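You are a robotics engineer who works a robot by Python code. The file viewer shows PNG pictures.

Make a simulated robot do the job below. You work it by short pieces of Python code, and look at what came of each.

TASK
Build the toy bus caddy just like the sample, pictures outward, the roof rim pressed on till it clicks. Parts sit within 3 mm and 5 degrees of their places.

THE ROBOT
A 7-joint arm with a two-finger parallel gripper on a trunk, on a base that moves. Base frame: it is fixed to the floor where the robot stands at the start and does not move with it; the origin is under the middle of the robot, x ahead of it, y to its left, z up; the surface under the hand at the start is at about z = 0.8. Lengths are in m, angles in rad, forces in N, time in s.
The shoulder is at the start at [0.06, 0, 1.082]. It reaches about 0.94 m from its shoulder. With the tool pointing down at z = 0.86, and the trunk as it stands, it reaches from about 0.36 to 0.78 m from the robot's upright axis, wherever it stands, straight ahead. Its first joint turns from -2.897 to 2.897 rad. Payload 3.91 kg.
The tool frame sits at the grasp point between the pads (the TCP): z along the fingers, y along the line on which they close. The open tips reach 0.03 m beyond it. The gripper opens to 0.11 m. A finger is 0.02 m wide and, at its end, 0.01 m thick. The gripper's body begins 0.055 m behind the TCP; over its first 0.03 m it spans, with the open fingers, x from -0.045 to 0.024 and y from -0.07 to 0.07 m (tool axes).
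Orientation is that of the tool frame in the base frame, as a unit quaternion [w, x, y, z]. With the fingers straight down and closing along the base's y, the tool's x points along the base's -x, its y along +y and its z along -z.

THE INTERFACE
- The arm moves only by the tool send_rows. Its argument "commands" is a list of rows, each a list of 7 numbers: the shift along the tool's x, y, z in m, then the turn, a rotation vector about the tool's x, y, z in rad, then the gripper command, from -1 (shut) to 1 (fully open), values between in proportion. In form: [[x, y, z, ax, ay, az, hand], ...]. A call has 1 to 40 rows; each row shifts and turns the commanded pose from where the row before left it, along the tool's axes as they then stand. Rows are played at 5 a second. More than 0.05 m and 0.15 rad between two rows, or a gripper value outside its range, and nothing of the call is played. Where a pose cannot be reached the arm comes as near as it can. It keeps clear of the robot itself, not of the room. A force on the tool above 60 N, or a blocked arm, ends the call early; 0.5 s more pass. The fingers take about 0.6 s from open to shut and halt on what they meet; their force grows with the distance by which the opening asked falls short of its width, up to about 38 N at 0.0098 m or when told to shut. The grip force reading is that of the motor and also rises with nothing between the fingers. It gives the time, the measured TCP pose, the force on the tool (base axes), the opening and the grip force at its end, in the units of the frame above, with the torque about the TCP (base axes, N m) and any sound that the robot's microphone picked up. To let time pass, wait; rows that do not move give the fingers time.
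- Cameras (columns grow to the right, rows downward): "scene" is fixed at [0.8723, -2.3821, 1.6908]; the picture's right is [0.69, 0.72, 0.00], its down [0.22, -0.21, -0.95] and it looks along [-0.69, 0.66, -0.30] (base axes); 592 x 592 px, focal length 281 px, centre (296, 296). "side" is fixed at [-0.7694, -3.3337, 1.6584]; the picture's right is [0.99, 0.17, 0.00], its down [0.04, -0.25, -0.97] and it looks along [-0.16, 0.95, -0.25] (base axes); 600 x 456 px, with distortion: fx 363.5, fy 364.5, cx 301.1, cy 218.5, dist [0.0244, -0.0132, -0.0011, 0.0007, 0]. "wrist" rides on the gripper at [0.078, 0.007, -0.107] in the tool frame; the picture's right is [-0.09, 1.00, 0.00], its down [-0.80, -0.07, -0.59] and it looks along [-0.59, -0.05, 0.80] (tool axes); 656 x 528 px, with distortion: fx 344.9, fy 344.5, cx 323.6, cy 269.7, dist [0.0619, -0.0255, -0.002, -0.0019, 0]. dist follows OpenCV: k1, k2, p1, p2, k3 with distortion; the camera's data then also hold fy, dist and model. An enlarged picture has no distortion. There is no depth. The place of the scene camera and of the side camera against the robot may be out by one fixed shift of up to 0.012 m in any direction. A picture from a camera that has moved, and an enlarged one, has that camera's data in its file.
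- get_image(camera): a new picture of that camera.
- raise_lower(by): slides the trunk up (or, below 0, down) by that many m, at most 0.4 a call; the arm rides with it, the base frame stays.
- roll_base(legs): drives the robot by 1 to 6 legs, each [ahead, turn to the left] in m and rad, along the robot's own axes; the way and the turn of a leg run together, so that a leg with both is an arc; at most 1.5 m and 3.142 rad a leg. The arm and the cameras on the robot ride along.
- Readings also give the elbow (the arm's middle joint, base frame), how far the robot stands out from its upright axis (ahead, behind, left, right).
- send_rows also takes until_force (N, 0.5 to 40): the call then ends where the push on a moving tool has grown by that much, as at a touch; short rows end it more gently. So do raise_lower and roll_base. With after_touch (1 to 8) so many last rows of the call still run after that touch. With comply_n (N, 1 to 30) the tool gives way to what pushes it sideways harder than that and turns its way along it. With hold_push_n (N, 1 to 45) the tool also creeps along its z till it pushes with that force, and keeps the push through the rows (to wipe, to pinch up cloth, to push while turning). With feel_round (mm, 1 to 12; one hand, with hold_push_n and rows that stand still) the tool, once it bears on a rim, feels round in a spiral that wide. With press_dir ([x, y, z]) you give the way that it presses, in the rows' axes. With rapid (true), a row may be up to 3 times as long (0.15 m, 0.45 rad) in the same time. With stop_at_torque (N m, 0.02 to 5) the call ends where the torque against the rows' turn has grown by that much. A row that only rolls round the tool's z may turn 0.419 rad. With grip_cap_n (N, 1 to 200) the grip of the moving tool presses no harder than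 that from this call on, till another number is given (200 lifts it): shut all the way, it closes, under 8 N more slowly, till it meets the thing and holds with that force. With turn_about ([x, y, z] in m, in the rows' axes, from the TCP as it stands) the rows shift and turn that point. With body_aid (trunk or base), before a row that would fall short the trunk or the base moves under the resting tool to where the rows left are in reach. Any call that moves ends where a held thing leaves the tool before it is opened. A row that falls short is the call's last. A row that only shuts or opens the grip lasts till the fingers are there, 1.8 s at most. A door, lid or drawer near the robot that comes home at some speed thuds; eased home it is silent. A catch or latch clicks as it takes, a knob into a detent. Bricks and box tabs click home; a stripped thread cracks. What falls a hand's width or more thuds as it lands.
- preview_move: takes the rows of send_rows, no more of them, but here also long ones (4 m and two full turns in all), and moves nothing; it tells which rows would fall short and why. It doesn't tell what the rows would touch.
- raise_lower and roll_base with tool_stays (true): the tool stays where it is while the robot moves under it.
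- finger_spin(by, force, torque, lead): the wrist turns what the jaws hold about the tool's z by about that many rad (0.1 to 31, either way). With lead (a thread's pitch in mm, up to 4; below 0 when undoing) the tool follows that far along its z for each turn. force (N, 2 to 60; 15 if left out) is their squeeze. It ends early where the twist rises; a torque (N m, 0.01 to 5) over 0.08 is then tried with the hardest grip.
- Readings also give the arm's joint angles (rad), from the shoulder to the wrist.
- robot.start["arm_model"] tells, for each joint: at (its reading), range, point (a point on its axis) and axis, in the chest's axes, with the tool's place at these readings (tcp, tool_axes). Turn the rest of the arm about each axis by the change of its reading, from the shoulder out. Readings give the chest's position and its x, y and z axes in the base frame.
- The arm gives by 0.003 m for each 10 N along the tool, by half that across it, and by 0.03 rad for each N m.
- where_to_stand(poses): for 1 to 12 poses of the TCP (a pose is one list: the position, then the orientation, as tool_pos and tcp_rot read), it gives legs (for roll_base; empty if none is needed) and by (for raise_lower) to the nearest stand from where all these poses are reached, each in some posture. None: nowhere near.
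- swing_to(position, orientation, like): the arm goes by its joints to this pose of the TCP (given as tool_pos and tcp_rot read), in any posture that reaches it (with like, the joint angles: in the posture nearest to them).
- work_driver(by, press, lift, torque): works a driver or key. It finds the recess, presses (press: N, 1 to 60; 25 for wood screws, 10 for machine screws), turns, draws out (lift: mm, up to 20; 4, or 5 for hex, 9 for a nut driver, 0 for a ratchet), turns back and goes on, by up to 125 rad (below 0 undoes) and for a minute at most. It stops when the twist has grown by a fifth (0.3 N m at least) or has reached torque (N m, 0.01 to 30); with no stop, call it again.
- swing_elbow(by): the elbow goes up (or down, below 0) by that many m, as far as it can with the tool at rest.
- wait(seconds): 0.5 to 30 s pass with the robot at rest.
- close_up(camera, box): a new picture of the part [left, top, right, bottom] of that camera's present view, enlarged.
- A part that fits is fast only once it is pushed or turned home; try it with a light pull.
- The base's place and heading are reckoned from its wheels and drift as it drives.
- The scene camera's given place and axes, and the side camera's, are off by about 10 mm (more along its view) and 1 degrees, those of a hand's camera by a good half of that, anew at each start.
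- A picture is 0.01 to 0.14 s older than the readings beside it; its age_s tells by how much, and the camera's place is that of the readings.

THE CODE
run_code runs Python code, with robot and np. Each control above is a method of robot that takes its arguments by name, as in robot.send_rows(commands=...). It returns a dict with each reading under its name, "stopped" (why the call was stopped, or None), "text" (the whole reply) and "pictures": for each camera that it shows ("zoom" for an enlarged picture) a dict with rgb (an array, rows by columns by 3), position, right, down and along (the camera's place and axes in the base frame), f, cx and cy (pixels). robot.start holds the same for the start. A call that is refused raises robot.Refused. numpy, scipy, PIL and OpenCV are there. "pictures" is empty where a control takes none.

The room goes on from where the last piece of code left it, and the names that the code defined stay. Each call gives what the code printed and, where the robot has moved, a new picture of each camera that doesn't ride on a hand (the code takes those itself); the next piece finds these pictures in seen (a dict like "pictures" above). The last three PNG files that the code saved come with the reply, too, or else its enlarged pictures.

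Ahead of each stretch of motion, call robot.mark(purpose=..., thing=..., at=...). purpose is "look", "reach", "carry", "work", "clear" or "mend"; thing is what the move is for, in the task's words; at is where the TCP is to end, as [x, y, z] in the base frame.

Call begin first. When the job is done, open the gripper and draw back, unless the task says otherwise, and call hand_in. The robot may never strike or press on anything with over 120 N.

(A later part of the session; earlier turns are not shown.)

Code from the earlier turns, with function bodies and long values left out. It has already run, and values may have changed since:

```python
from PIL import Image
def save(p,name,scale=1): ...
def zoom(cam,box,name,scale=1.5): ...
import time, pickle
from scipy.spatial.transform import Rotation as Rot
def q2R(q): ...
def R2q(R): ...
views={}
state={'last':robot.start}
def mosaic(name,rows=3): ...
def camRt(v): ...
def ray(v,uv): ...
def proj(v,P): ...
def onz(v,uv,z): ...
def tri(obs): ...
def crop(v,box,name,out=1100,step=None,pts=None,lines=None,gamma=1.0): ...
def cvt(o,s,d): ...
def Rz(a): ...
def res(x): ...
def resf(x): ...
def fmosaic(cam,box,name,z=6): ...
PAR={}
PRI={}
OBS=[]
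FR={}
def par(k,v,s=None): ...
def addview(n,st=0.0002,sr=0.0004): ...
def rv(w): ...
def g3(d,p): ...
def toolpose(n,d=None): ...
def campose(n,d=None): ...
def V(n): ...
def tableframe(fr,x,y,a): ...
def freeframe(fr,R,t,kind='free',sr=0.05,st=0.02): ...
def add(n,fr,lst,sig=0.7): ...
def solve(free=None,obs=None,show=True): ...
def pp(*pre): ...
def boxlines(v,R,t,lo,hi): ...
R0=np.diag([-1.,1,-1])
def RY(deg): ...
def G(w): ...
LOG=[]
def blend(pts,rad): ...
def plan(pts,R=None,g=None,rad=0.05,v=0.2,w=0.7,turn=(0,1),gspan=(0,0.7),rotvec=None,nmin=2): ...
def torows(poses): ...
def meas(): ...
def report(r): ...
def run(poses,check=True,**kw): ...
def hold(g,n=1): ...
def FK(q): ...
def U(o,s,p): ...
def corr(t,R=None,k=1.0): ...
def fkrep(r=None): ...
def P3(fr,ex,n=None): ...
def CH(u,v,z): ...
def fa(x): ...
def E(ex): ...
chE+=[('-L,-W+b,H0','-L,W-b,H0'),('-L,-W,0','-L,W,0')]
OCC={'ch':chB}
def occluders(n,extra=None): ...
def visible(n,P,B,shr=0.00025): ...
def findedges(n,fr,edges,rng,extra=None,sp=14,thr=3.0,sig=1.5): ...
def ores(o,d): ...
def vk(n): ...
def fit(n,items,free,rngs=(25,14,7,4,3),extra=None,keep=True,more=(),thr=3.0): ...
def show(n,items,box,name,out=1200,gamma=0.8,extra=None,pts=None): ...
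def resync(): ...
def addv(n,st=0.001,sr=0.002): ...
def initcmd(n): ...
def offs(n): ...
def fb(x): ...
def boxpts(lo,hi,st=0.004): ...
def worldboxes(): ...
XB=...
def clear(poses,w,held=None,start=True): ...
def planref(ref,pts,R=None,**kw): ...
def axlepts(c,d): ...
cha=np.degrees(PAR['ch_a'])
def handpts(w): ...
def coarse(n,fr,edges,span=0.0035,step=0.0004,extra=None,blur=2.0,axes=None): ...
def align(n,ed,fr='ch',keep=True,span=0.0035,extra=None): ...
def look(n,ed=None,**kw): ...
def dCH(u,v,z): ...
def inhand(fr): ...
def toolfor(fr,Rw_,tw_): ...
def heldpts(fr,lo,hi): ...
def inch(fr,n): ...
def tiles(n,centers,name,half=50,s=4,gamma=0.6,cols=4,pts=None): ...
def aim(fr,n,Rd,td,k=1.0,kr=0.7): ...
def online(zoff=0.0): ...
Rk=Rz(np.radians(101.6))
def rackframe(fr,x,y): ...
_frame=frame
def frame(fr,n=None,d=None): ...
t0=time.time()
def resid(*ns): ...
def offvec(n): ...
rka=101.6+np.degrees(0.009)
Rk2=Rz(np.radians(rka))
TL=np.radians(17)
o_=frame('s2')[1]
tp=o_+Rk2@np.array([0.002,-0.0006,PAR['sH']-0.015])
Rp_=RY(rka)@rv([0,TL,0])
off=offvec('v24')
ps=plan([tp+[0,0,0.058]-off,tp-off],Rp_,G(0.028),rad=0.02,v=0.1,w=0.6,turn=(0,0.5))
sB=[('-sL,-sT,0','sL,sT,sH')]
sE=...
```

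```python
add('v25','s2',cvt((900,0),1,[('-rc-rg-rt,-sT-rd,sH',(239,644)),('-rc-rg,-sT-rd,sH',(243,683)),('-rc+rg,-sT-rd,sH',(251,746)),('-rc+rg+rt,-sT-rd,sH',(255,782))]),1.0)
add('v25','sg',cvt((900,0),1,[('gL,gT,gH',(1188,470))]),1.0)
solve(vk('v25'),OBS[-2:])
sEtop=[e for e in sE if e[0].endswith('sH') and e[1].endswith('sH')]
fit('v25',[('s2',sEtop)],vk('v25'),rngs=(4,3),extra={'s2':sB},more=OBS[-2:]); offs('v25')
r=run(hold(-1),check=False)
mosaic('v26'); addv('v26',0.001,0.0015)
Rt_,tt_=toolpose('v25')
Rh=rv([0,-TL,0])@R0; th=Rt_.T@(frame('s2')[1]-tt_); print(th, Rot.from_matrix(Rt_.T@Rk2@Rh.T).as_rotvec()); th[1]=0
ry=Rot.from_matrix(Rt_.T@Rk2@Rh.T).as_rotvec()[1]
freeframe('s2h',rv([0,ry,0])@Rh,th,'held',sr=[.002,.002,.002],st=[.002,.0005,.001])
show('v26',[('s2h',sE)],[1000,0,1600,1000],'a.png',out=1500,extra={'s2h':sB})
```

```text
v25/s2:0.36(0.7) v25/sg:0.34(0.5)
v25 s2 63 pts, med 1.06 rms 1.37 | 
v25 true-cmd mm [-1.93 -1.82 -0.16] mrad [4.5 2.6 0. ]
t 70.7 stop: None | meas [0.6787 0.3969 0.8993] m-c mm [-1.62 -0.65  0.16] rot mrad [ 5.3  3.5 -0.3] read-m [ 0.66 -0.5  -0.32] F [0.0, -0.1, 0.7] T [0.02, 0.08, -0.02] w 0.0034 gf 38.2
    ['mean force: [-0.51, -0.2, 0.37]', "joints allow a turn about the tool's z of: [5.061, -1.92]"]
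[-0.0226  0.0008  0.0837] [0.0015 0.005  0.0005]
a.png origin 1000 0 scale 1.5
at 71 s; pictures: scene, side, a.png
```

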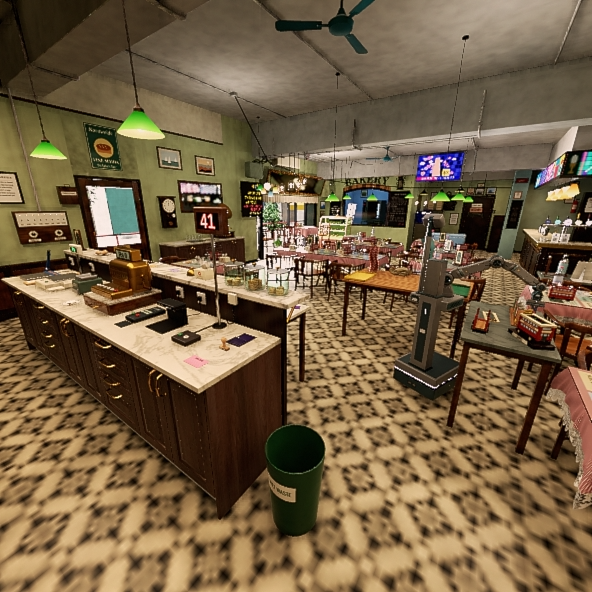

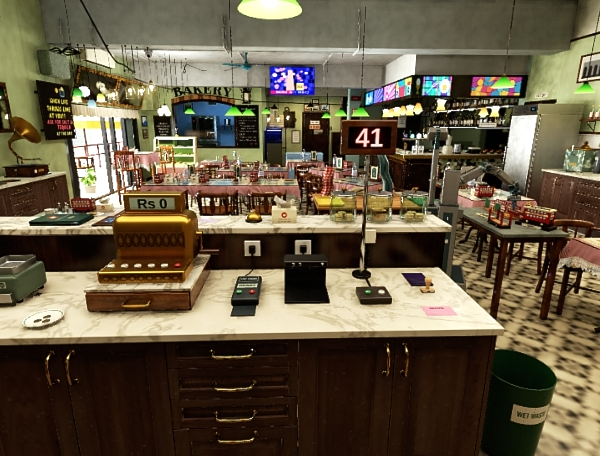

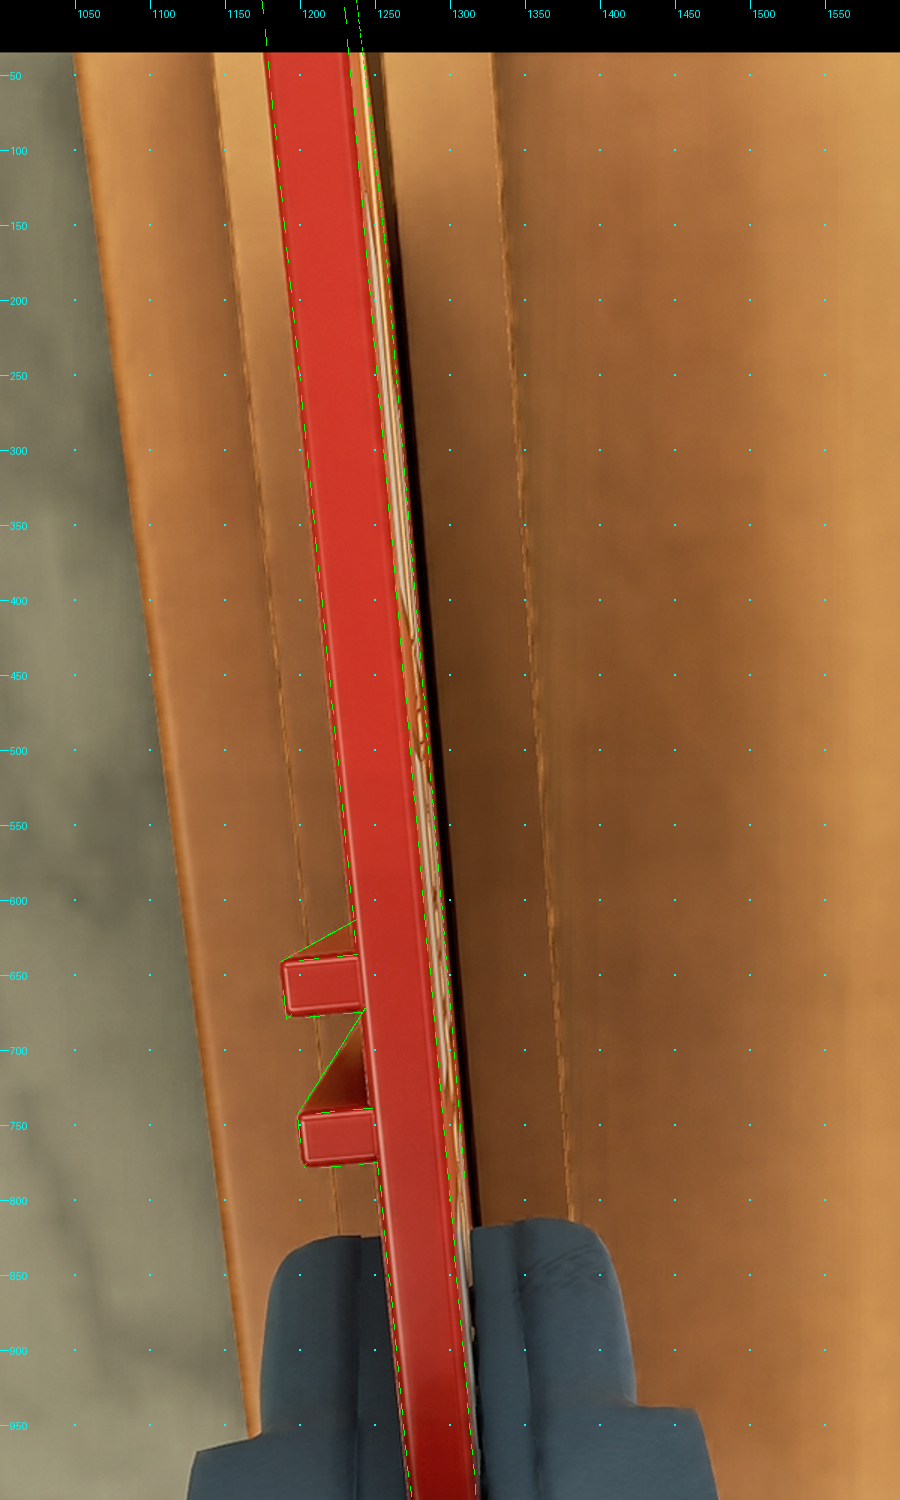

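```python
fit('v26',[('s2h',sEtop)],vk('s2h'),rngs=(4,3),extra={'s2h':sB})
solve(show=False); resid('v24','v25','v26'); pp('sL','sH','sT','rc','rg','rt','rd','eL','gL','gT','gH','zr','he_*','s2h*','L','W','a','g0','g1','H0','H1')
Rch,tch=frame('ch'); gv=PAR['W']-(PAR['g0']+PAR['g1'])/2; gu=PAR['L']-(PAR['g0']+PAR['g1'])/2
XB.pop('rack',None); XB['rackbase']=[(Rk2,np.array([0.596,0.301,0.8]),np.array([-.06,-.13,0]),np.array([.43,.03,.0115]))]
for fr in('s1',): OCC[fr]=[('-sL,-.009,0','sL,.007,sH')]
for fr in('bk','ft'): OCC[fr]=[('-eL,-.007,0','eL,.007,sH')]
for fr in('g1','g2'): OCC[fr]=[('-dL,-.007,0','dL,.007,dH')]
OCC['sg']=[('-gL,-gT,0','gL,gT,gH')]
Rd=Rz(np.pi); Rg_,tg_=toolfor('s2h',Rch@Rd,CH(0,-gv,PAR['H1']+0.008)); off=np.array([-0.001,-0.0022,0.0])
ref=inhand('s2h')[1]; Rs,ts=state['cmd']; p0=ts+Rs@ref; p1=tg_-off+Rg_@ref
ps=planref(ref,[(p0[0],p0[1],0.965),(0.535,0.2,0.97),(p1[0],p1[1],0.97),p1],Rg_,rad=[0.04,0.1,0.03],v=0.16,w=0.72,turn=(0.17,0.96),rotvec=[0,0,-np.radians(rka+180-cha)])
hp=heldpts('s2h',(-.0945,-.006,0),(.0945,.002,.104))
clear(ps,0.004,hp); print(len(ps),robot.preview_move(commands=torows(ps))['text'])
```

```text
v26 s2h 52 pts, med 0.86 rms 1.02 | 
v24/s2:0.31(0.7) v24/bk:0.36(0.6) v24/sg:0.46(0.7) v24/rim:0.76(1.0) v25/s2:0.75(1.6) v25/sg:0.17(0.2) v25/s2:1.27(3.2) v26/s2h:0.93(1.9)
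L=104.57±0.14; W=43.71±0.06; H0=25.57±0.11; H1=130.60±0.20; a=9.75±0.02; g0=2.79±0.01; g1=7.94±0.01; he_tx=2.34±0.15; he_rx=-18.14±0.39; he_ty=-2.74±0.08; he_ry=-6.59±0.40; he_tz=-7.29±0.46; he_rz=1.47±0.61; sL=94.80±0.30; sH=103.68±0.55; sT=1.93±0.02; rc=32.10±0.12; rg=2.55±0.03; rt=2.89±0.04; rd=4.09±0.04; eL=33.51±0.14; gL=25.04±0.07; gT=1.99±0.06; gH=29.12±0.68; zr=812.56±0.80; s2h_tx=-22.64±0.42; s2h_rx=1.51±1.94; s2h_ty=0.26±0.22; s2h_ry=0.15±1.98; s2h_tz=83.92±0.80; s2h_rz=-4.55±1.33
held/ch: min 8.0 at row 30.0 of 30 [301, 301, 302, 303, 305, 303, 283, 255, 229, 204, 182, 162, 145, 129, 116, 107, 101, 97, 94, 90, 82, 73, 63, 54, 47, 43, 40, 39, 31, 14, 7]
held/s1: min 24.8 at row 0.0 of 30 [24, 24, 24, 24, 25, 25, 36, 58, 73, 86, 102, 120, 139, 161, 184, 209, 234, 261, 289, 317, 341, 359, 371, 376, 380, 385, 391, 402, 421, 439, 443]
held/table: min 11.2 at row 0.0 of 30 [11, 13, 23, 46, 76, 108, 138, 159, 164, 164, 165, 165, 166, 166, 166, 167, 167, 167, 168, 168, 168, 168, 168, 169, 169, 169, 169, 169, 161, 144, 138]
held/rackbase: min 0.3 at row 0.0 of 30 [0, 2, 12, 35, 66, 97, 127, 148, 153, 154, 154, 154, 155, 155, 155, 156, 156, 156, 158, 161, 167, 175, 185, 195, 203, 209, 211, 213, 221, 221, 218]
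30 every row is in reach
at 71 s; pictures: scene, side
```

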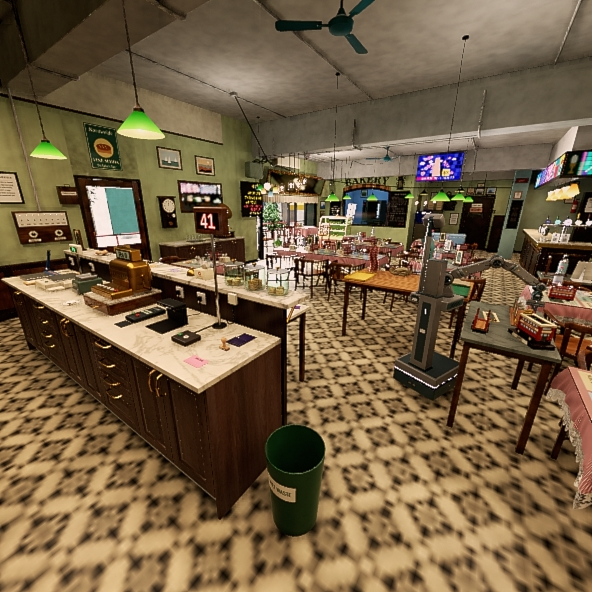

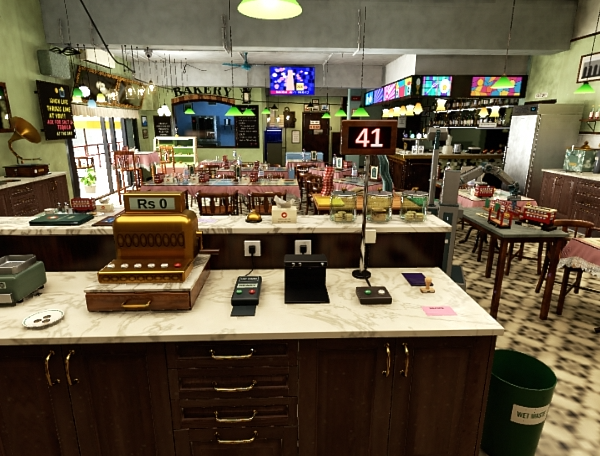

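```python
PRI['sL']=(0.0942,0.00015)
robot.mark(purpose='carry',thing='first side panel',at=list(map(float,tg_-[0,0,0.113])))
r=run(ps,check=False); fkrep()
if r['stopped']: resync()
sBo=[('-sL,-.0025,0','sL,.003,sH')]+sB[1:]
look('v27',extra={'s2h':sBo})
show('v27',[('ch',chE),('s2h',sE)],[500,0,1700,1330],'a.png',out=1330,extra={'s2h':sB})
crop(views['v27'],[1100,20,1400,320],'b.png',out=1200,gamma=0.8)
```

```text
t 77.0 stop: None | meas [0.4679 0.016  1.0236] m-c mm [ 0.93 -1.64 -2.51] rot mrad [-4.7  2.7  1.5] read-m [ 1.18  1.9  -2.4 ] F [0.5, -0.3, -1.2] T [-0.01, -0.01, 0.01] w 0.0034 gf 37.7
    ["joints allow a turn about the tool's z of: [2.967, -3.84]"]
FK-c [ 1.98 -1.35 -1.44] [-4.2  0.6  0.1] read-c [ 2.1   0.26 -4.91] [-2.5  1.  -0.1] chest [0.0386, 0.2292, 1.083] q [1.672, 0.616, -0.56, 1.614, 0.499, 1.281, 0.405]
v27 ch 307 pts, med 0.27 rms 0.72 | 
v27 true-cmd mm [-0.3  -1.46 -3.4 ] mrad [-5.2  1.   1.2]
a.png origin 500 0 scale 1.0
b.png origin 1100 20 scale 4.0
at 77 s; pictures: scene, side, a.png, b.png
```

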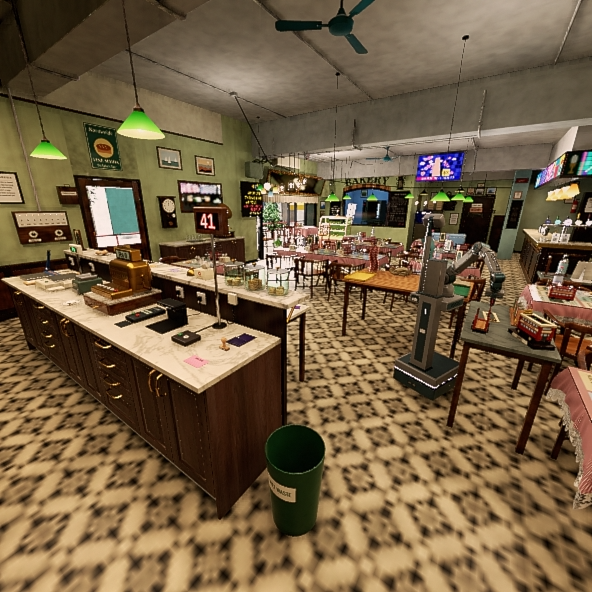

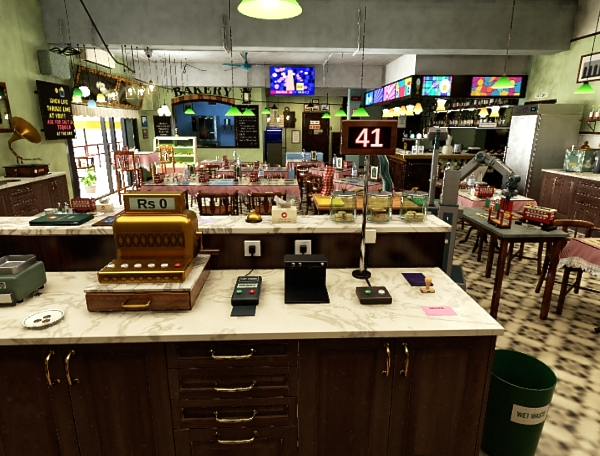

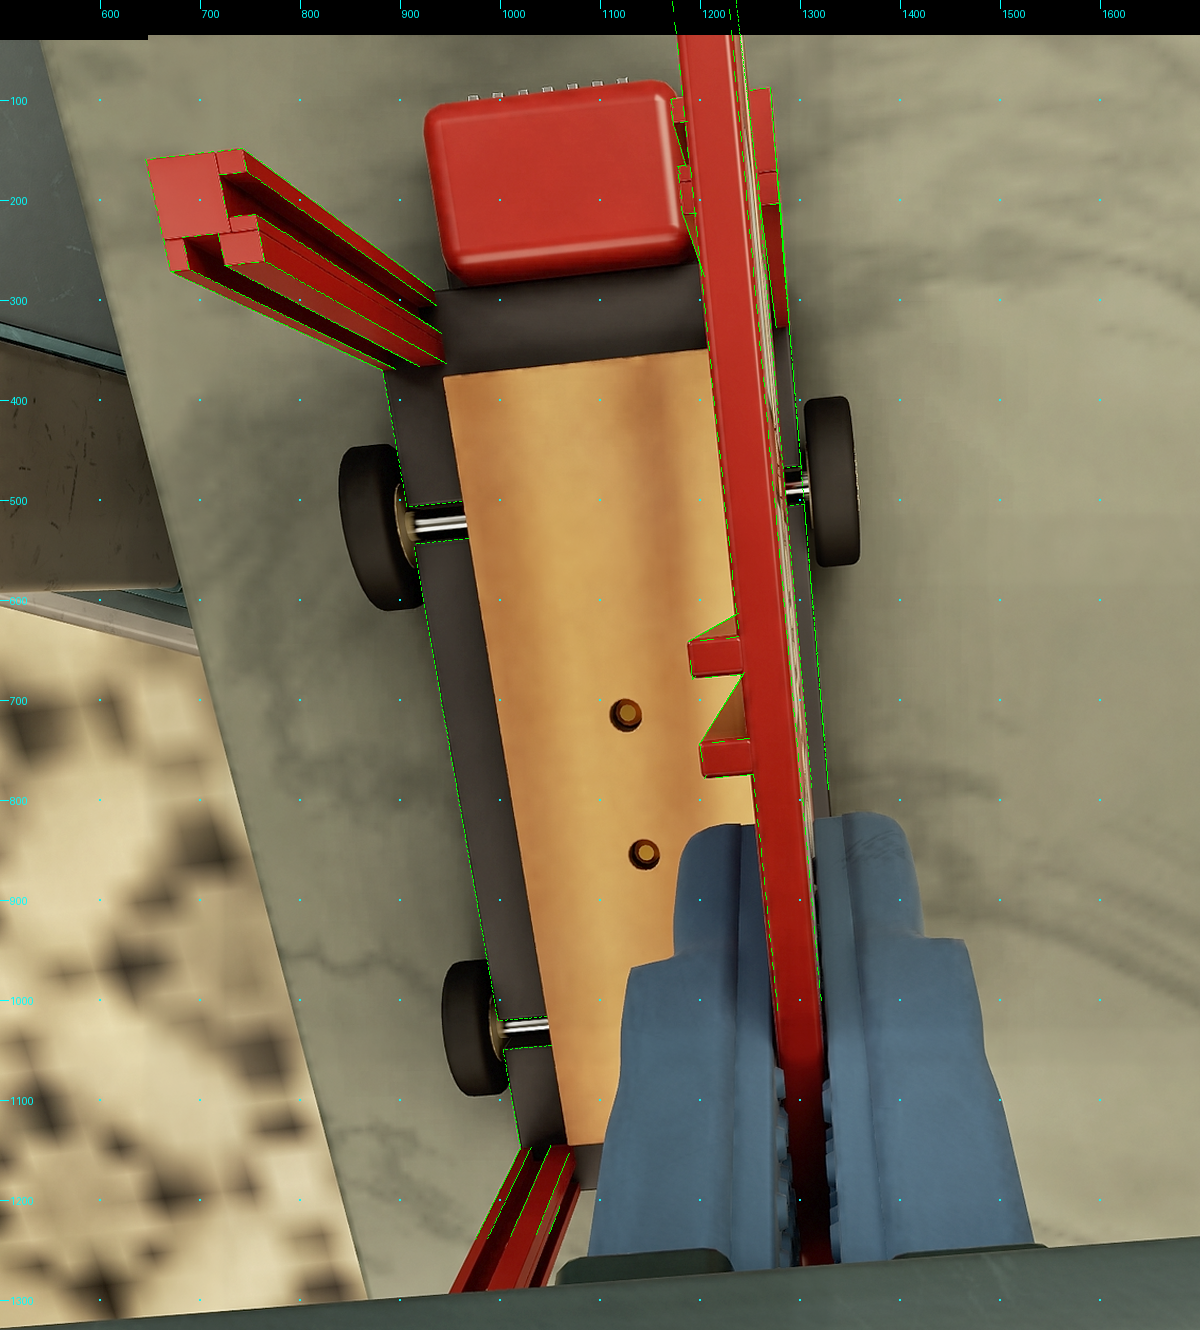

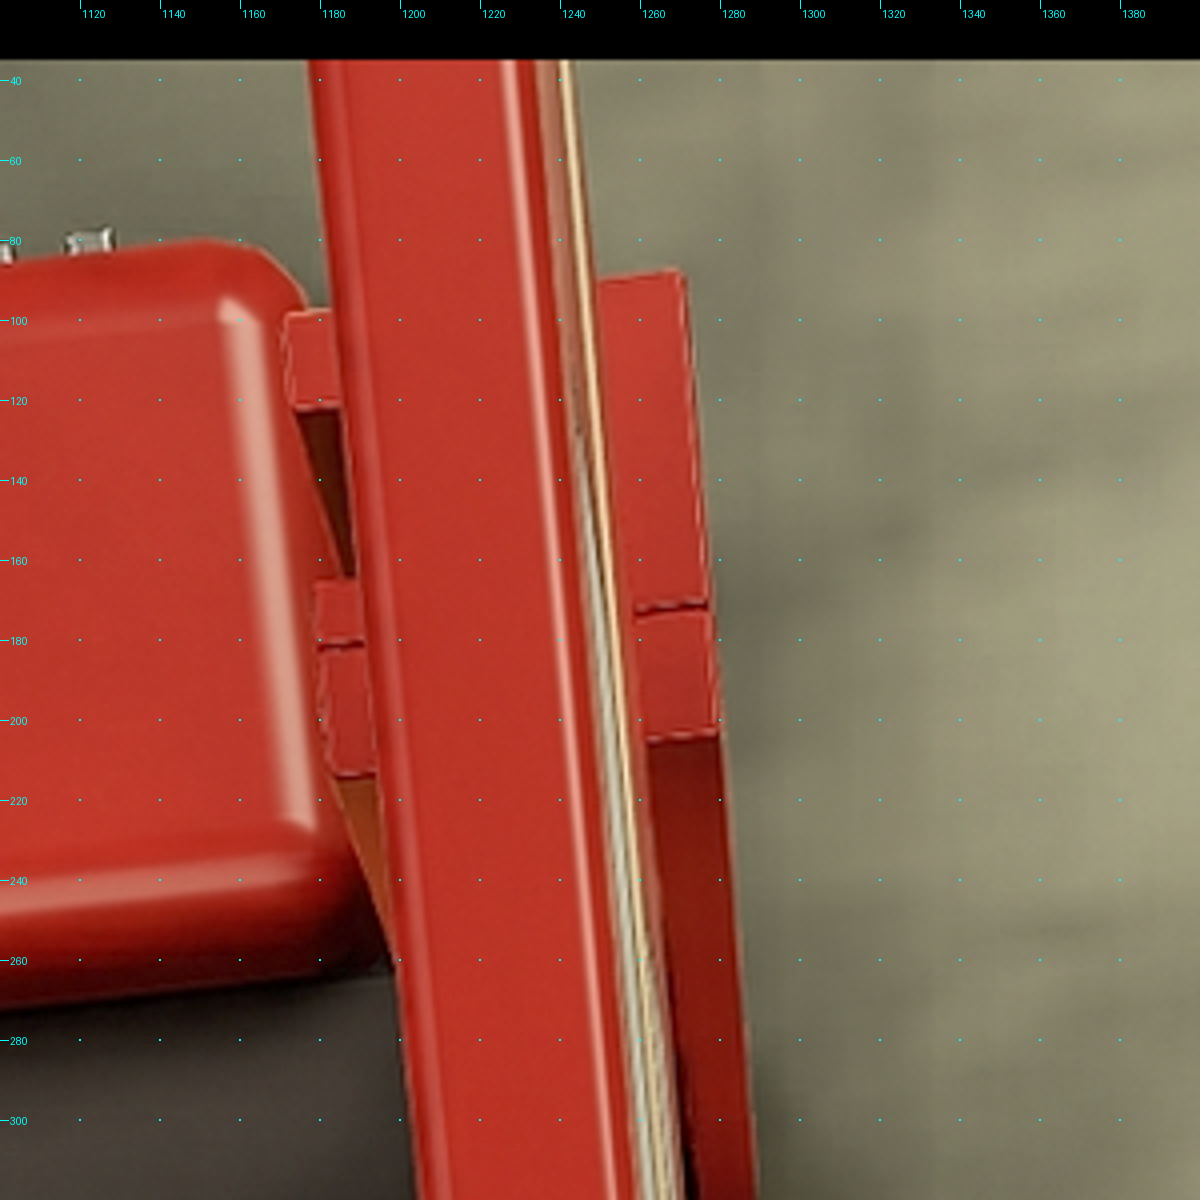

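```python
def addline(n,fr,e,uvs,sig=0.7):
    o=dict(n=n,fr=fr,ex=list(e),idx=np.array([0,1]*len(uvs)),code=compile('['+','.join('('+k+')' for k in e)+']','','eval'),uv=np.array(uvs,float),sig=sig,line=True,man=True); return o
sEs=[e for e in sEtop if e!=sE[0]]
OBS[:]=[o for o in OBS if o['n']!='v26']
man=addline('v27','s2h',sE[1],[(1258.3,175),(1261.7,205),(1266.7,260)])
fit('v27',[('s2h',sEs)],vk('s2h'),rngs=(4,3),extra={'s2h':sB},more=[man]); OBS.append(man)
solve(show=False); resid('v24','v25','v27'); pp('sL','sH','sT','rc','rg','rt','rd','eL','zr','s2h*','v27*')
def corners(fr,n,hl_='sL',h='sH'):
    Rr,tr=inch(fr,n); C=E([f'-{hl_},0,0',f'{hl_},0,0',f'0,0,0',f'0,0,{h}'])@Rr.T+tr
    print('near',np.round(C[0]*1000,2),'far',np.round(C[1]*1000,2),'mid',np.round(C[2]*1000,2),'top',np.round(C[3]*1000,2)); return C
gv=PAR['W']-(PAR['g0']+PAR['g1'])/2; gu=PAR['L']-(PAR['g0']+PAR['g1'])/2; print(gv,gu,PAR['H1'],PAR['L']-PAR['a'])
C=corners('s2h','v27'); offs('v27')
tiles('v27',[(1255,330),(1270,560),(1280,760),(1300,1100)],'a.png',half=60,s=3,gamma=0.7,pts=proj(V('v27'),P3('s2h',[f'{x},{y},{z}' for x in np.arange(-.09,.07,.005) for y,z in(('sT','0'),('-sT','sH'))],'v27')))
fmosaic('side',[484,190,524,234],'sd27'); crop(views['sd27'],[60,40,400,280],'b.png',out=1360,pts=proj(V('sd27'),P3('s2h',['-sL,-sT,0','sL,-sT,0','-sL,-sT,sH','sL,-sT,sH'],'v27')))
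```

```text
v27 s2h 43 pts, med 0.6 rms 0.71 | 
v24/s2:0.31(0.7) v24/bk:0.38(0.7) v24/sg:0.46(0.7) v24/rim:0.76(1.1) v25/s2:0.64(1.3) v25/sg:0.06(0.1) v25/s2:1.30(3.2) v27/ch:0.72(2.9) v27/s2h:0.66(2.3) v27/s2h:0.50(0.6)
sL=94.33±0.14; sH=103.60±0.55; sT=1.92±0.02; rc=31.93±0.07; rg=2.52±0.03; rt=2.92±0.04; rd=4.06±0.04; eL=33.35±0.10; zr=812.80±0.78; s2h_tx=-22.16±0.40; s2h_rx=-1.56±0.84; s2h_ty=0.12±0.11; s2h_ry=0.07±1.98; s2h_tz=83.35±0.81; s2h_rz=-0.54±1.22; v27_tx=-1.04±0.28; v27_rx=-0.17±0.69; v27_ty=0.15±0.29; v27_ry=-1.09±0.70; v27_tz=-0.81±0.30; v27_rz=-0.17±0.55
0.03834648149806776 0.09919372901480497 0.13059208927158744 0.09480317490865589
near [ 94.79 -39.23 135.57] far [-93.88 -38.52 136.44] mid [  0.46 -38.88 136.01] top [  0.93 -38.95 239.6 ]
v27 true-cmd mm [-0.12 -1.49 -3.33] mrad [-4.9  1.6  1.3]
b.png origin 60 40 scale 4.0
at 77 s; pictures: a.png, b.png
```

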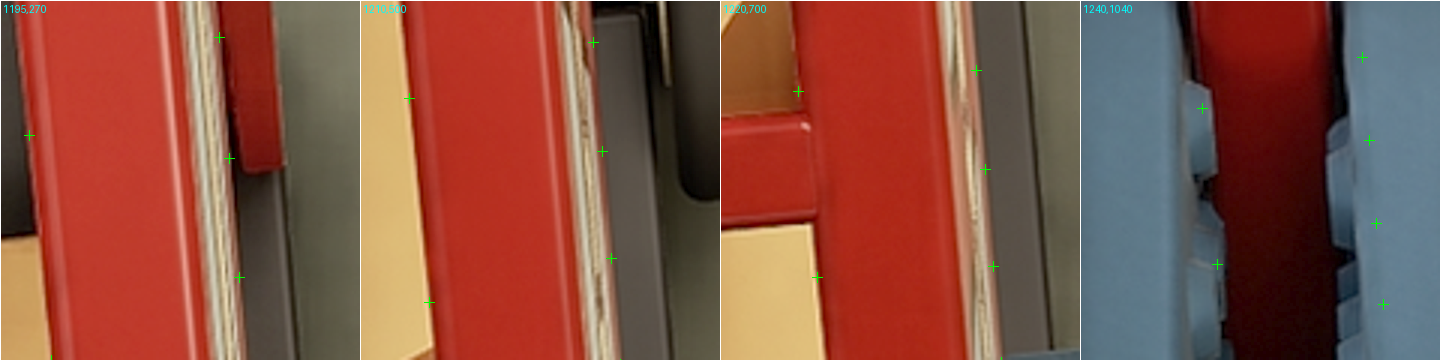

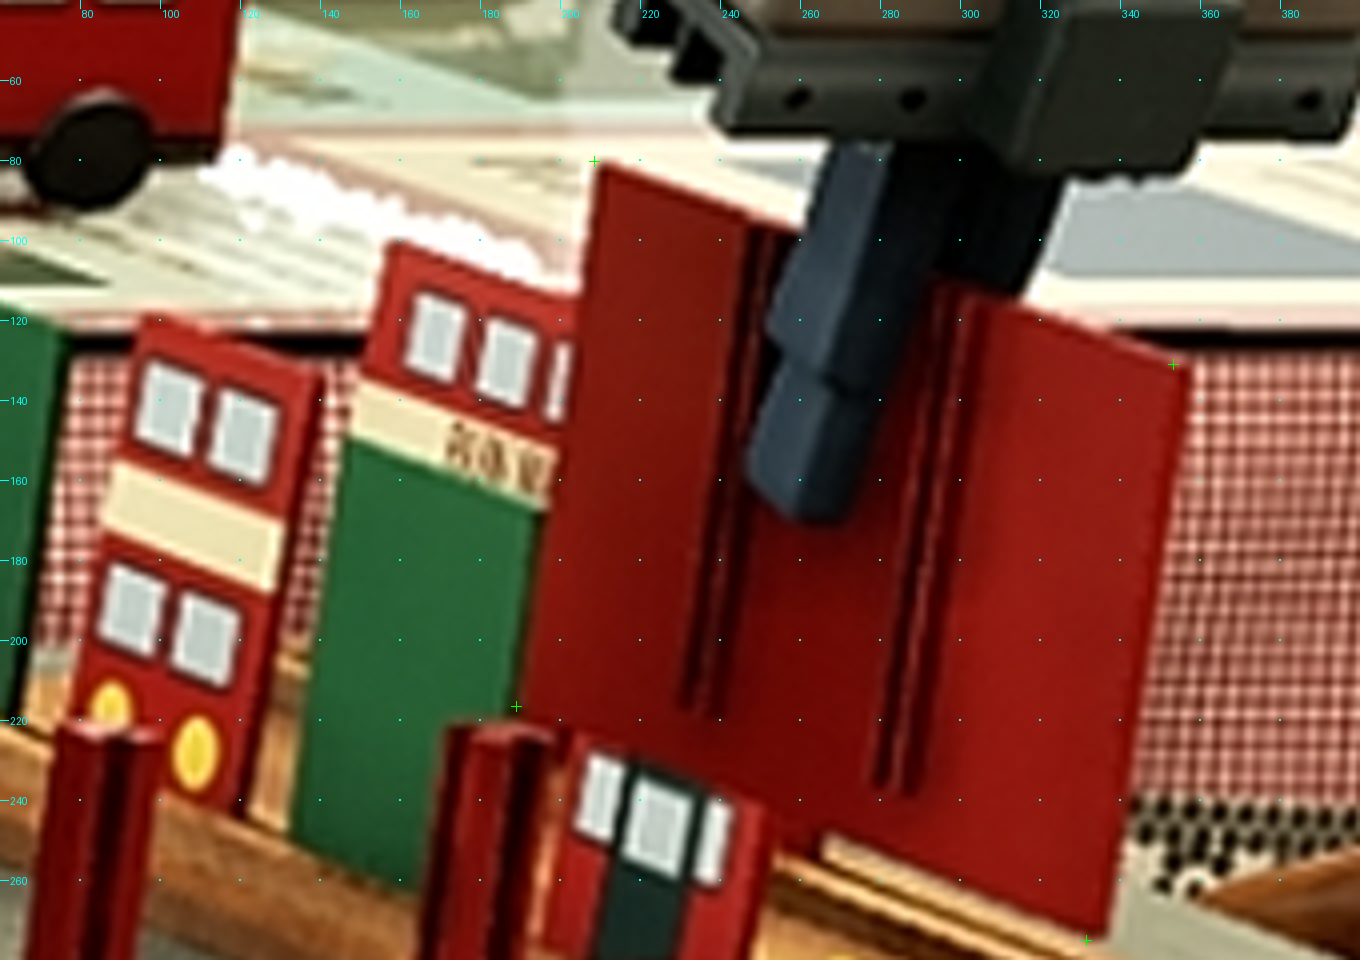

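```python
Ra,ta=aim('s2h','v27',Rd,(0,-gv,PAR['H1']+0.0018),k=0.8,kr=1.0)
Rs,ts=state['cmd']; print('d',(ta-ts)*1000,Rot.from_matrix(Ra@Rs.T).as_rotvec()*1000)
def trim(fr,n,Rd,td,k=1.0,kr=1.0):
    """shift and turn (about the part's bottom middle) from view n toward the wanted pose; returns R, ref point"""
    Rch,tch=frame('ch'); Rf,tf=frame(fr,n); ref=inhand(fr)[1]; Rc,tc=views[n]['cmd']
    w=Rot.from_matrix(Rch@Rd@Rf.T).as_rotvec()*kr; d=Rch@np.array(td)+tch-tf; d[:2]*=k
    print('trim mm',np.round(Rch.T@d*1000,2),'mrad',np.round(Rch.T@w*1000,1))
    return rv(w)@Rc, tc+Rc@ref+d
Ra,pa=trim('s2h','v27',Rd,(0,-gv,PAR['H1']+0.0018),0.9,0.7)
r=run(planref(inhand('s2h')[1],[pa],Ra,v=0.01),check=False,until_force=3); fkrep()
look('v28',extra={'s2h':sBo},keep=False,span=0.005); C=corners('s2h','v28')
```

```text
d [-0.436  -1.2407 -4.2919] [4.6361 0.1552 3.73  ]
trim mm [-0.41  0.48 -3.61] mrad [-0.5 -3.2  2.6]
t 78.1 stop: None | meas [0.467  0.0145 1.021 ] m-c mm [ 0.39 -2.39 -1.47] rot mrad [-1.7  8.1  0.6] read-m [ 0.59 -0.88  0.08] F [-0.1, 0.0, -0.9] T [0.05, 0.02, 0.01] w 0.0034 gf 37.5
    ["joints allow a turn about the tool's z of: [2.967, -3.84]"]
FK-c [ 1.53 -2.86 -1.16] [-1.   9.8 -0.3] read-c [ 0.98 -3.27 -1.39] [-0.4  6.8 -0.4] chest [0.0387, 0.2291, 1.083] q [1.679, 0.628, -0.559, 1.606, 0.499, 1.29, 0.4]
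v28 ch 317 pts, med 0.31 rms 0.73 | 
v28 true-cmd mm [-0.14 -3.26 -2.43] mrad [-1.9  7.8  0.4]
near [ 92.99 -37.77 133.56] far [-95.68 -37.39 133.05] mid [ -1.35 -37.58 133.31] top [ -1.63 -38.17 236.9 ]
at 78 s; pictures: scene, side, 482_zoom.png, 483_zoom.png, 484_zoom.png
```

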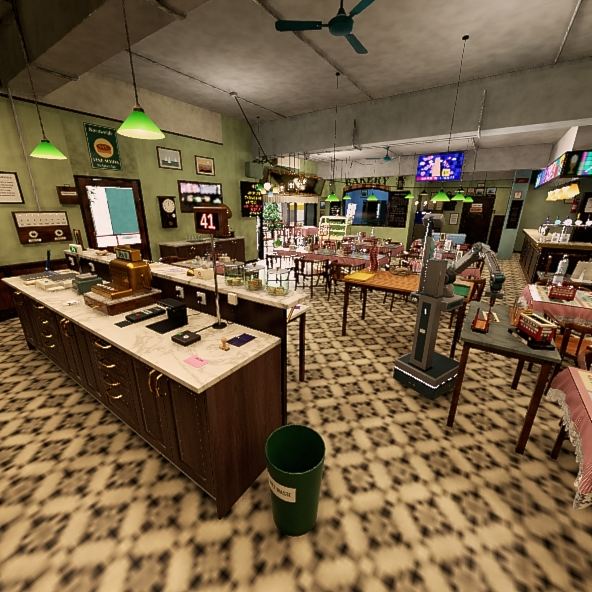

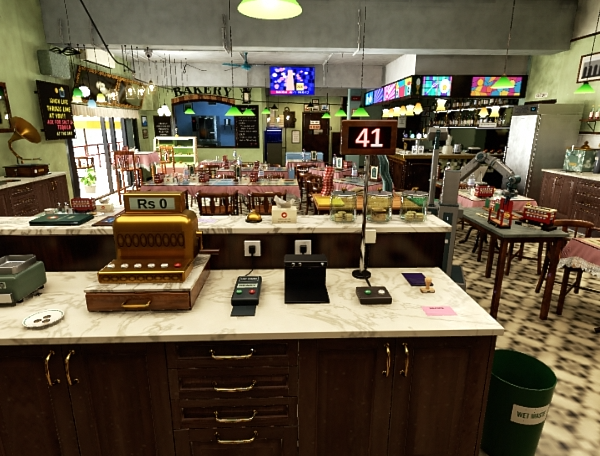

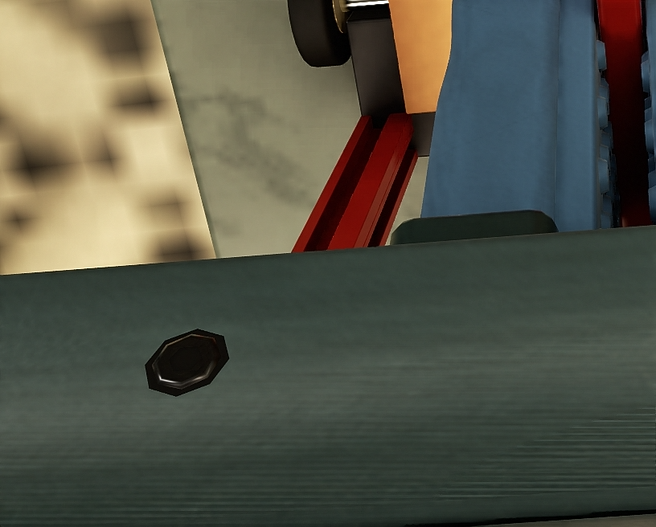

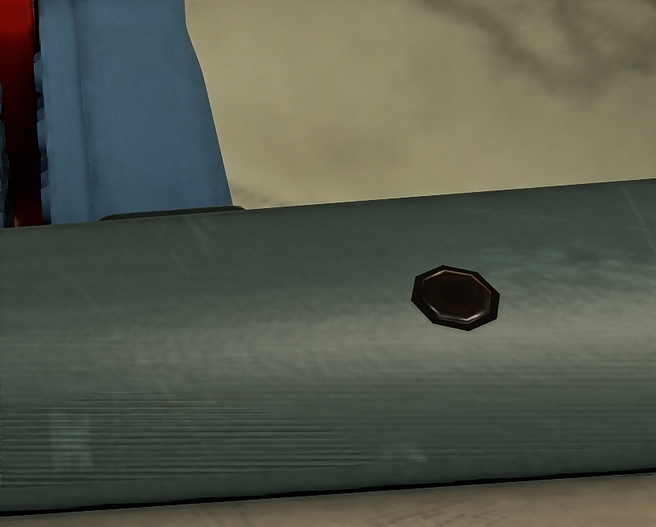

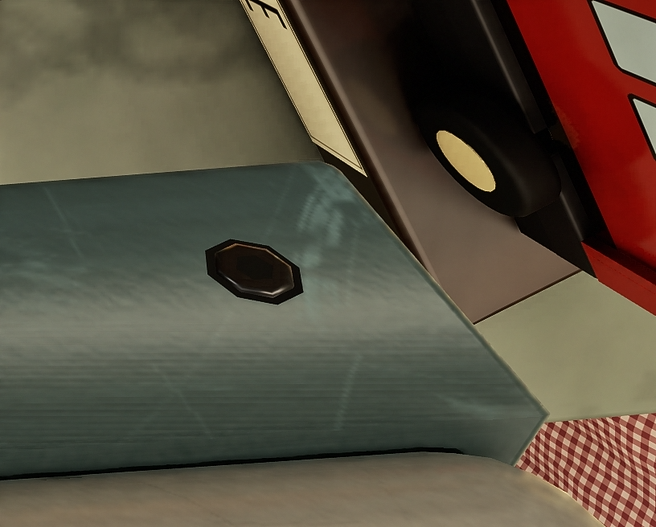

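```python
def Jac(q,A=np.eye(3)):
    q=np.array(q,float); R,t=FK(q); J=np.zeros((6,7))
    for j in range(7):
        d=q.copy(); d[j]+=1e-5; R2,t2=FK(d); J[:3,j]=A@(t2-t)/1e-5; J[3:,j]=A@Rot.from_matrix(R2@R.T).as_rotvec()/1e-5
    return J
A1=np.array(state['last']['chest axes']).T
for i in range(1,len(LOG)):
    a,b_=LOG[i-1],LOG[i]; A=A1 if a[0]>60 else np.eye(3)
    dx=np.r_[b_[2]-a[2],Rot.from_matrix(b_[1]@a[1].T).as_rotvec()]
    if 1e-5<np.linalg.norm(dx[:3])<0.04 and np.linalg.norm(dx[3:])<0.05:
        J=Jac((a[7]+b_[7])/2,A); dq=b_[7]-a[7]; mn=np.linalg.pinv(J)@dx; N=np.linalg.svd(J)[2][-1]; id_=mn+N*(N@dq)
        print(b_[0],'cmd',np.round(dx*1000,1)); print('   dq',np.round(dq*1000),'ideal',np.round(id_*1000,1),'err',np.round((dq-id_)*1000,1),'null',round(N@dq*1000,1))
print(np.round(J,2),np.round(N,2))
Image.new('RGB',(8,8)).save('a.png')
```

```text
13.2 cmd [  0.5   0.  -35.    0.    0.    0. ]
   dq [-48.  88. -56.   7. -45. -94.  38.] ideal [-49.7  87.3 -56.6   4.5 -44.7 -93.6  40.4] err [ 1.7  0.7  0.6  2.5 -0.3 -0.4 -2.4] null -7.1
15.0 cmd [ 0.3  2.  22.   0.   0.   0. ]
   dq [ 23. -54.  32.  -7.  31.  61. -24.] ideal [ 23.5 -54.   32.3  -5.3  31.3  60.  -24.2] err [-0.5 -0.  -0.3 -1.7 -0.3  1.   0.2] null -3.2
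20.0 cmd [  0.7   0.  -17.5  -0.   -0.   32. ]
   dq [-12.  33.  -9.  -5. -21. -28.  -8.] ideal [-12.4  37.1  -9.8  -6.4 -24.1 -27.6 -11.1] err [ 0.4 -4.1  0.8  1.4  3.1 -0.4  3.1] null -3.1
30.3 cmd [  1.2   0.9 -18.5   0.    0.    0. ]
   dq [-10.  42. -14.  -8. -13. -31.   9.] ideal [-11.3  39.2 -12.1  -7.3 -11.2 -31.6  10.6] err [ 1.3  2.8 -1.9 -0.7 -1.8  0.6 -1.6] null -2.3
35.5 cmd [  0.1  -1.  -24.1   0.    0.    0. ]
   dq [-17.  45. -26.   0. -17. -49.  14.] ideal [-18.   50.2 -26.   -7.5 -17.4 -45.2  12.7] err [ 1.  -5.2 -0.   7.5  0.4 -3.8  1.3] null -2.7
37.4 cmd [ 1. -3. 25.  0.  0.  0.]
   dq [ 24. -50.  26.   2.  21.  53. -24.] ideal [ 24.5 -48.7  25.9  -0.8  21.1  51.5 -24. ] err [-0.5 -1.3  0.1  2.8 -0.1  1.5  0. ] null -2.2
44.7 cmd [ -0.   -1.4 -15.4   0.5  -4.4   2.5]
   dq [-32.  16. -42.   6. -41. -42.  26.] ideal [-41.5  30.4 -54.8   1.6 -47.  -44.9  36.8] err [  9.5 -14.4  12.8   4.4   6.    2.9 -10.8] null -3.6
45.9 cmd [-0.5  0.2 -1.  -0.  -0.  -3. ]
   dq [-10.   5. -16.   5. -11. -16.  18.] ideal [-3.9  1.3 -4.2  1.6 -3.4 -3.8  7. ] err [ -6.1   3.7 -11.8   3.4  -7.6 -12.2  11. ] null 1.3
78.1 cmd [-0.4 -0.8 -3.6  3.2  0.1  2.6]
   dq [ 7. 12.  1. -8.  0.  9. -5.] ideal [ 4.1  6.4  2.1  1.1  3.7 -3.2 -8. ] err [ 2.9  5.6 -1.1 -9.1 -3.7 12.2  3. ] null -1.1
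[[-0.27 -0.06  0.23 -0.31  0.17 -0.11  0.  ]
 [-0.42  0.02  0.38  0.17  0.1   0.16  0.  ]
 [ 0.   -0.48 -0.09 -0.25  0.02  0.05  0.  ]
 [-0.    0.26  0.56  0.64  0.5   0.84 -0.06]
 [ 0.    0.97 -0.15  0.71 -0.69  0.53  0.28]
 [-1.   -0.    0.81 -0.31 -0.53  0.11 -0.96]] [ 0.46 -0.17  0.7   0.   -0.39 -0.16  0.31]
at 78 s; pictures: a.png
```

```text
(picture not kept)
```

```python
def nudge(u,v,z,v_=0.01,**kw):
    q0=np.array(state['last']['joint angles']); t_=state['cmd'][1]
    r=run(plan([t_+dCH(u,v,z)],v=v_),check=False,**kw)
    J=Jac(q0,A1); dq=np.array(r['joint angles'])-q0; print('dq',np.round(dq*1000),'ideal',np.round(np.linalg.pinv(J)@np.r_[dCH(u,v,z),0,0,0]*1000,1))
    return r
def blank(): Image.new('RGB',(8,8)).save('a.png')
r=nudge(1.1,-0.6,-1.2,until_force=3)
look('v29',extra={'s2h':sBo},keep=False,span=0.005); C=corners('s2h','v29'); blank()
```

```text
t 78.8 stop: None | meas [0.4672 0.0149 1.0211] m-c mm [ 0.16 -3.2  -0.19] rot mrad [-3.5  8.4 -1.7] read-m [-0.37  0.34 -0.59] F [0.9, 0.4, -0.2] T [0.03, -0.01, 0.0] w 0.0034 gf 37.7
    ["joints allow a turn about the tool's z of: [2.967, -3.84]"]
dq [-2. -3.  0.  3.  0. -4.  1.] ideal [-2.   0.5  0.8  2.9  1.1 -3.5  0.9]
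v29 ch 314 pts, med 0.31 rms 0.73 | 
v29 true-cmd mm [-0.58 -3.18 -1.52] mrad [-2.6  6.9 -0.5]
near [ 94.18 -38.1  133.18] far [-94.49 -37.54 132.84] mid [ -0.16 -37.82 133.01] top [ -0.34 -38.34 236.6 ]
at 79 s; pictures: scene, side, a.png
```

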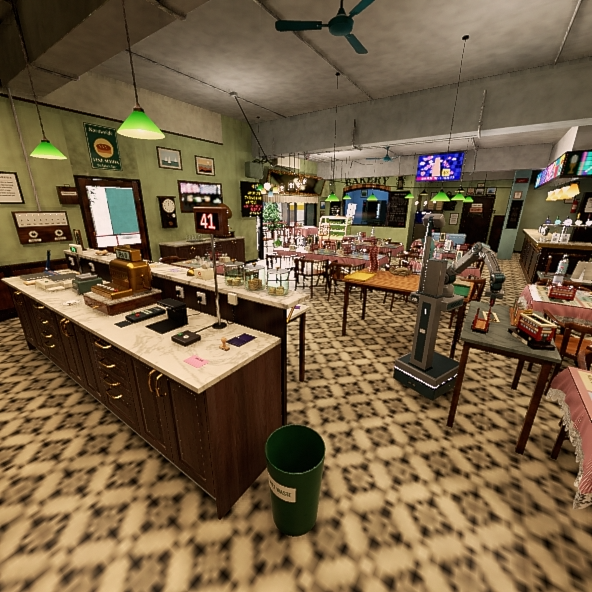

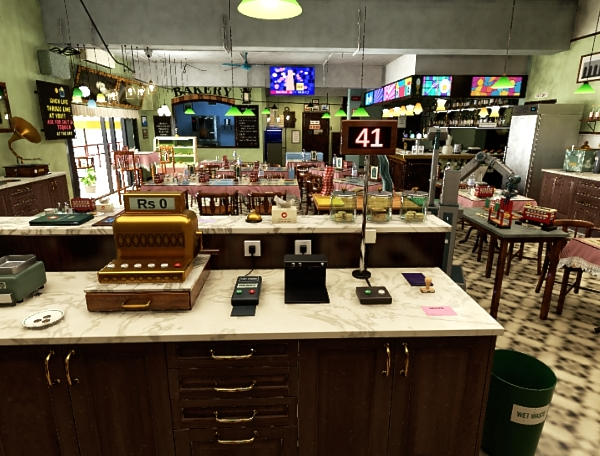

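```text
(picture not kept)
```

```python
t_=state['cmd'][1]
r=run(plan([t_+dCH(.15,-.5,-1),t_+dCH(.15,-.5,-9)],rad=0.001,v=0.01),check=False,until_force=3); fkrep()
if r['stopped']: online(-0.0015)
look('v30',extra={'s2h':sBo},keep=False,span=0.005); C=corners('s2h','v30'); crop(views['v30'],[1100,20,1400,320],'a.png',out=600,gamma=0.8)
```

```text
t 80.5 stop: None | meas [0.468  0.0157 1.0123] m-c mm [ 0.48 -2.57  0.01] rot mrad [-1.3 10.5  4. ] read-m [1.24 0.07 0.7 ] F [-0.4, -0.3, -0.1] T [-0.02, 0.11, 0.1] w 0.0034 gf 37.7
    ["joints allow a turn about the tool's z of: [2.967, -3.84]"]
FK-c [ 2.86 -2.2   1.61] [ 0.3 11.5  2.9] read-c [ 1.72 -2.5   0.71] [-0.7  9.2  2.8] chest [0.0385, 0.2291, 1.0834] q [1.696, 0.634, -0.525, 1.609, 0.489, 1.271, 0.41]
v30 ch 328 pts, med 0.31 rms 0.75 | 
v30 true-cmd mm [ 0.34 -3.55  0.3 ] mrad [-1.7 10.1  1.5]
near [ 93.92 -39.   126.14] far [-94.75 -38.81 125.53] mid [ -0.41 -38.9  125.84] top [ -0.75 -39.73 229.43]
a.png origin 1100 20 scale 2.0
at 81 s; pictures: scene, side, a.png
```

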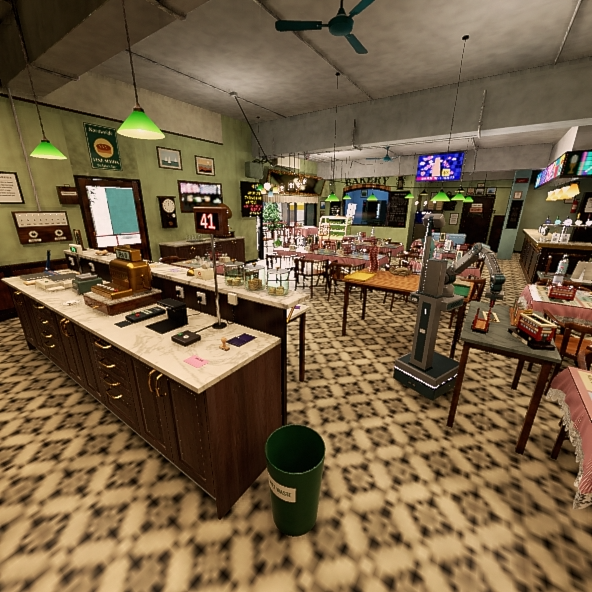

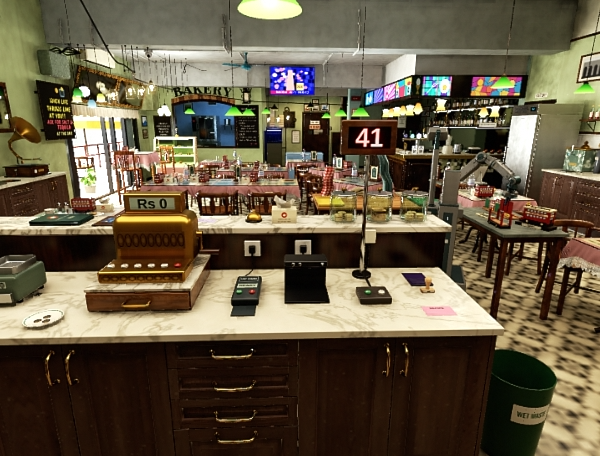

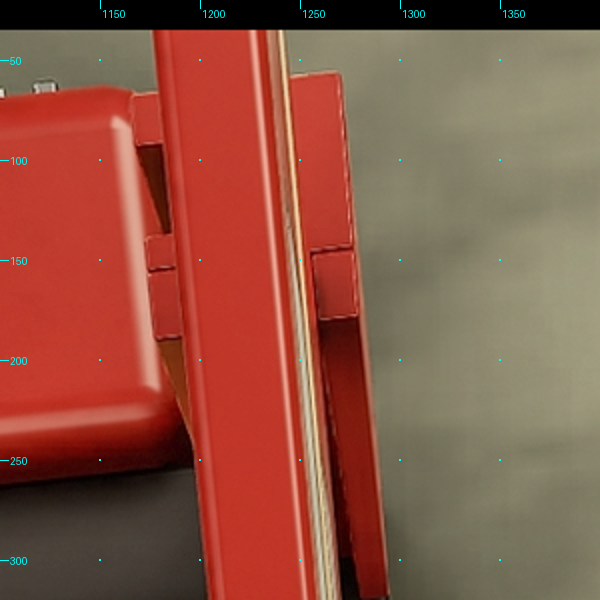

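```python
Ra,pa=trim('s2h','v30',Rd,(0,-gv,PAR['H0']-0.0005),1.2,0.7)
Rs,ts=state['cmd']; p0=ts+Rs@inhand('s2h')[1]
r=run(planref(inhand('s2h')[1],[(pa[0],pa[1],p0[2]-0.015),pa],Ra,v=0.03,rad=0.005,turn=(0,0.25)),check=False,until_force=9); fkrep()
if r['stopped']: online(0)
look('v31',extra={'s2h':sBo},keep=False,span=0.005); C=corners('s2h','v31'); show('v31',[('ch',chE),('s2h',sE)],[0,0,1700,1330],'a.png',out=850,extra={'s2h':sB})
zoom('side',[486,200,522,230],'b.png',1.5)
```

```text
trim mm [   0.5     0.67 -100.77] mrad [-5.6  2.3  0.7]
t 85.3 stop: None | meas [0.4664 0.0161 0.9131] m-c mm [ 0.14 -2.71  1.62] rot mrad [-0.7  2.5  0.2] read-m [1.44 0.44 0.16] F [-0.1, 1.3, 6.4] T [-0.19, 0.01, -0.02] w 0.0034 gf 38.6
    ["joints allow a turn about the tool's z of: [2.967, -3.84]"]
FK-c [ 2.14 -3.22  2.27] [-0.1  2.3  2.1] read-c [ 1.58 -2.27  1.78] [1.6 3.9 0.4] chest [0.0384, 0.2293, 1.0835] q [1.737, 0.777, -0.468, 1.681, 0.586, 1.07, 0.305]
v31 ch 214 pts, med 0.3 rms 0.71 | 
v31 true-cmd mm [ 0.27 -3.01  1.15] mrad [-0.6  3.3  1.2]
near [ 94.95 -38.9   25.99] far [-93.71 -38.8   25.83] mid [  0.62 -38.85  25.91] top [  0.53 -38.39 129.51]
a.png origin 0 0 scale 0.5
at 85 s; pictures: scene, side, a.png, b.png
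```

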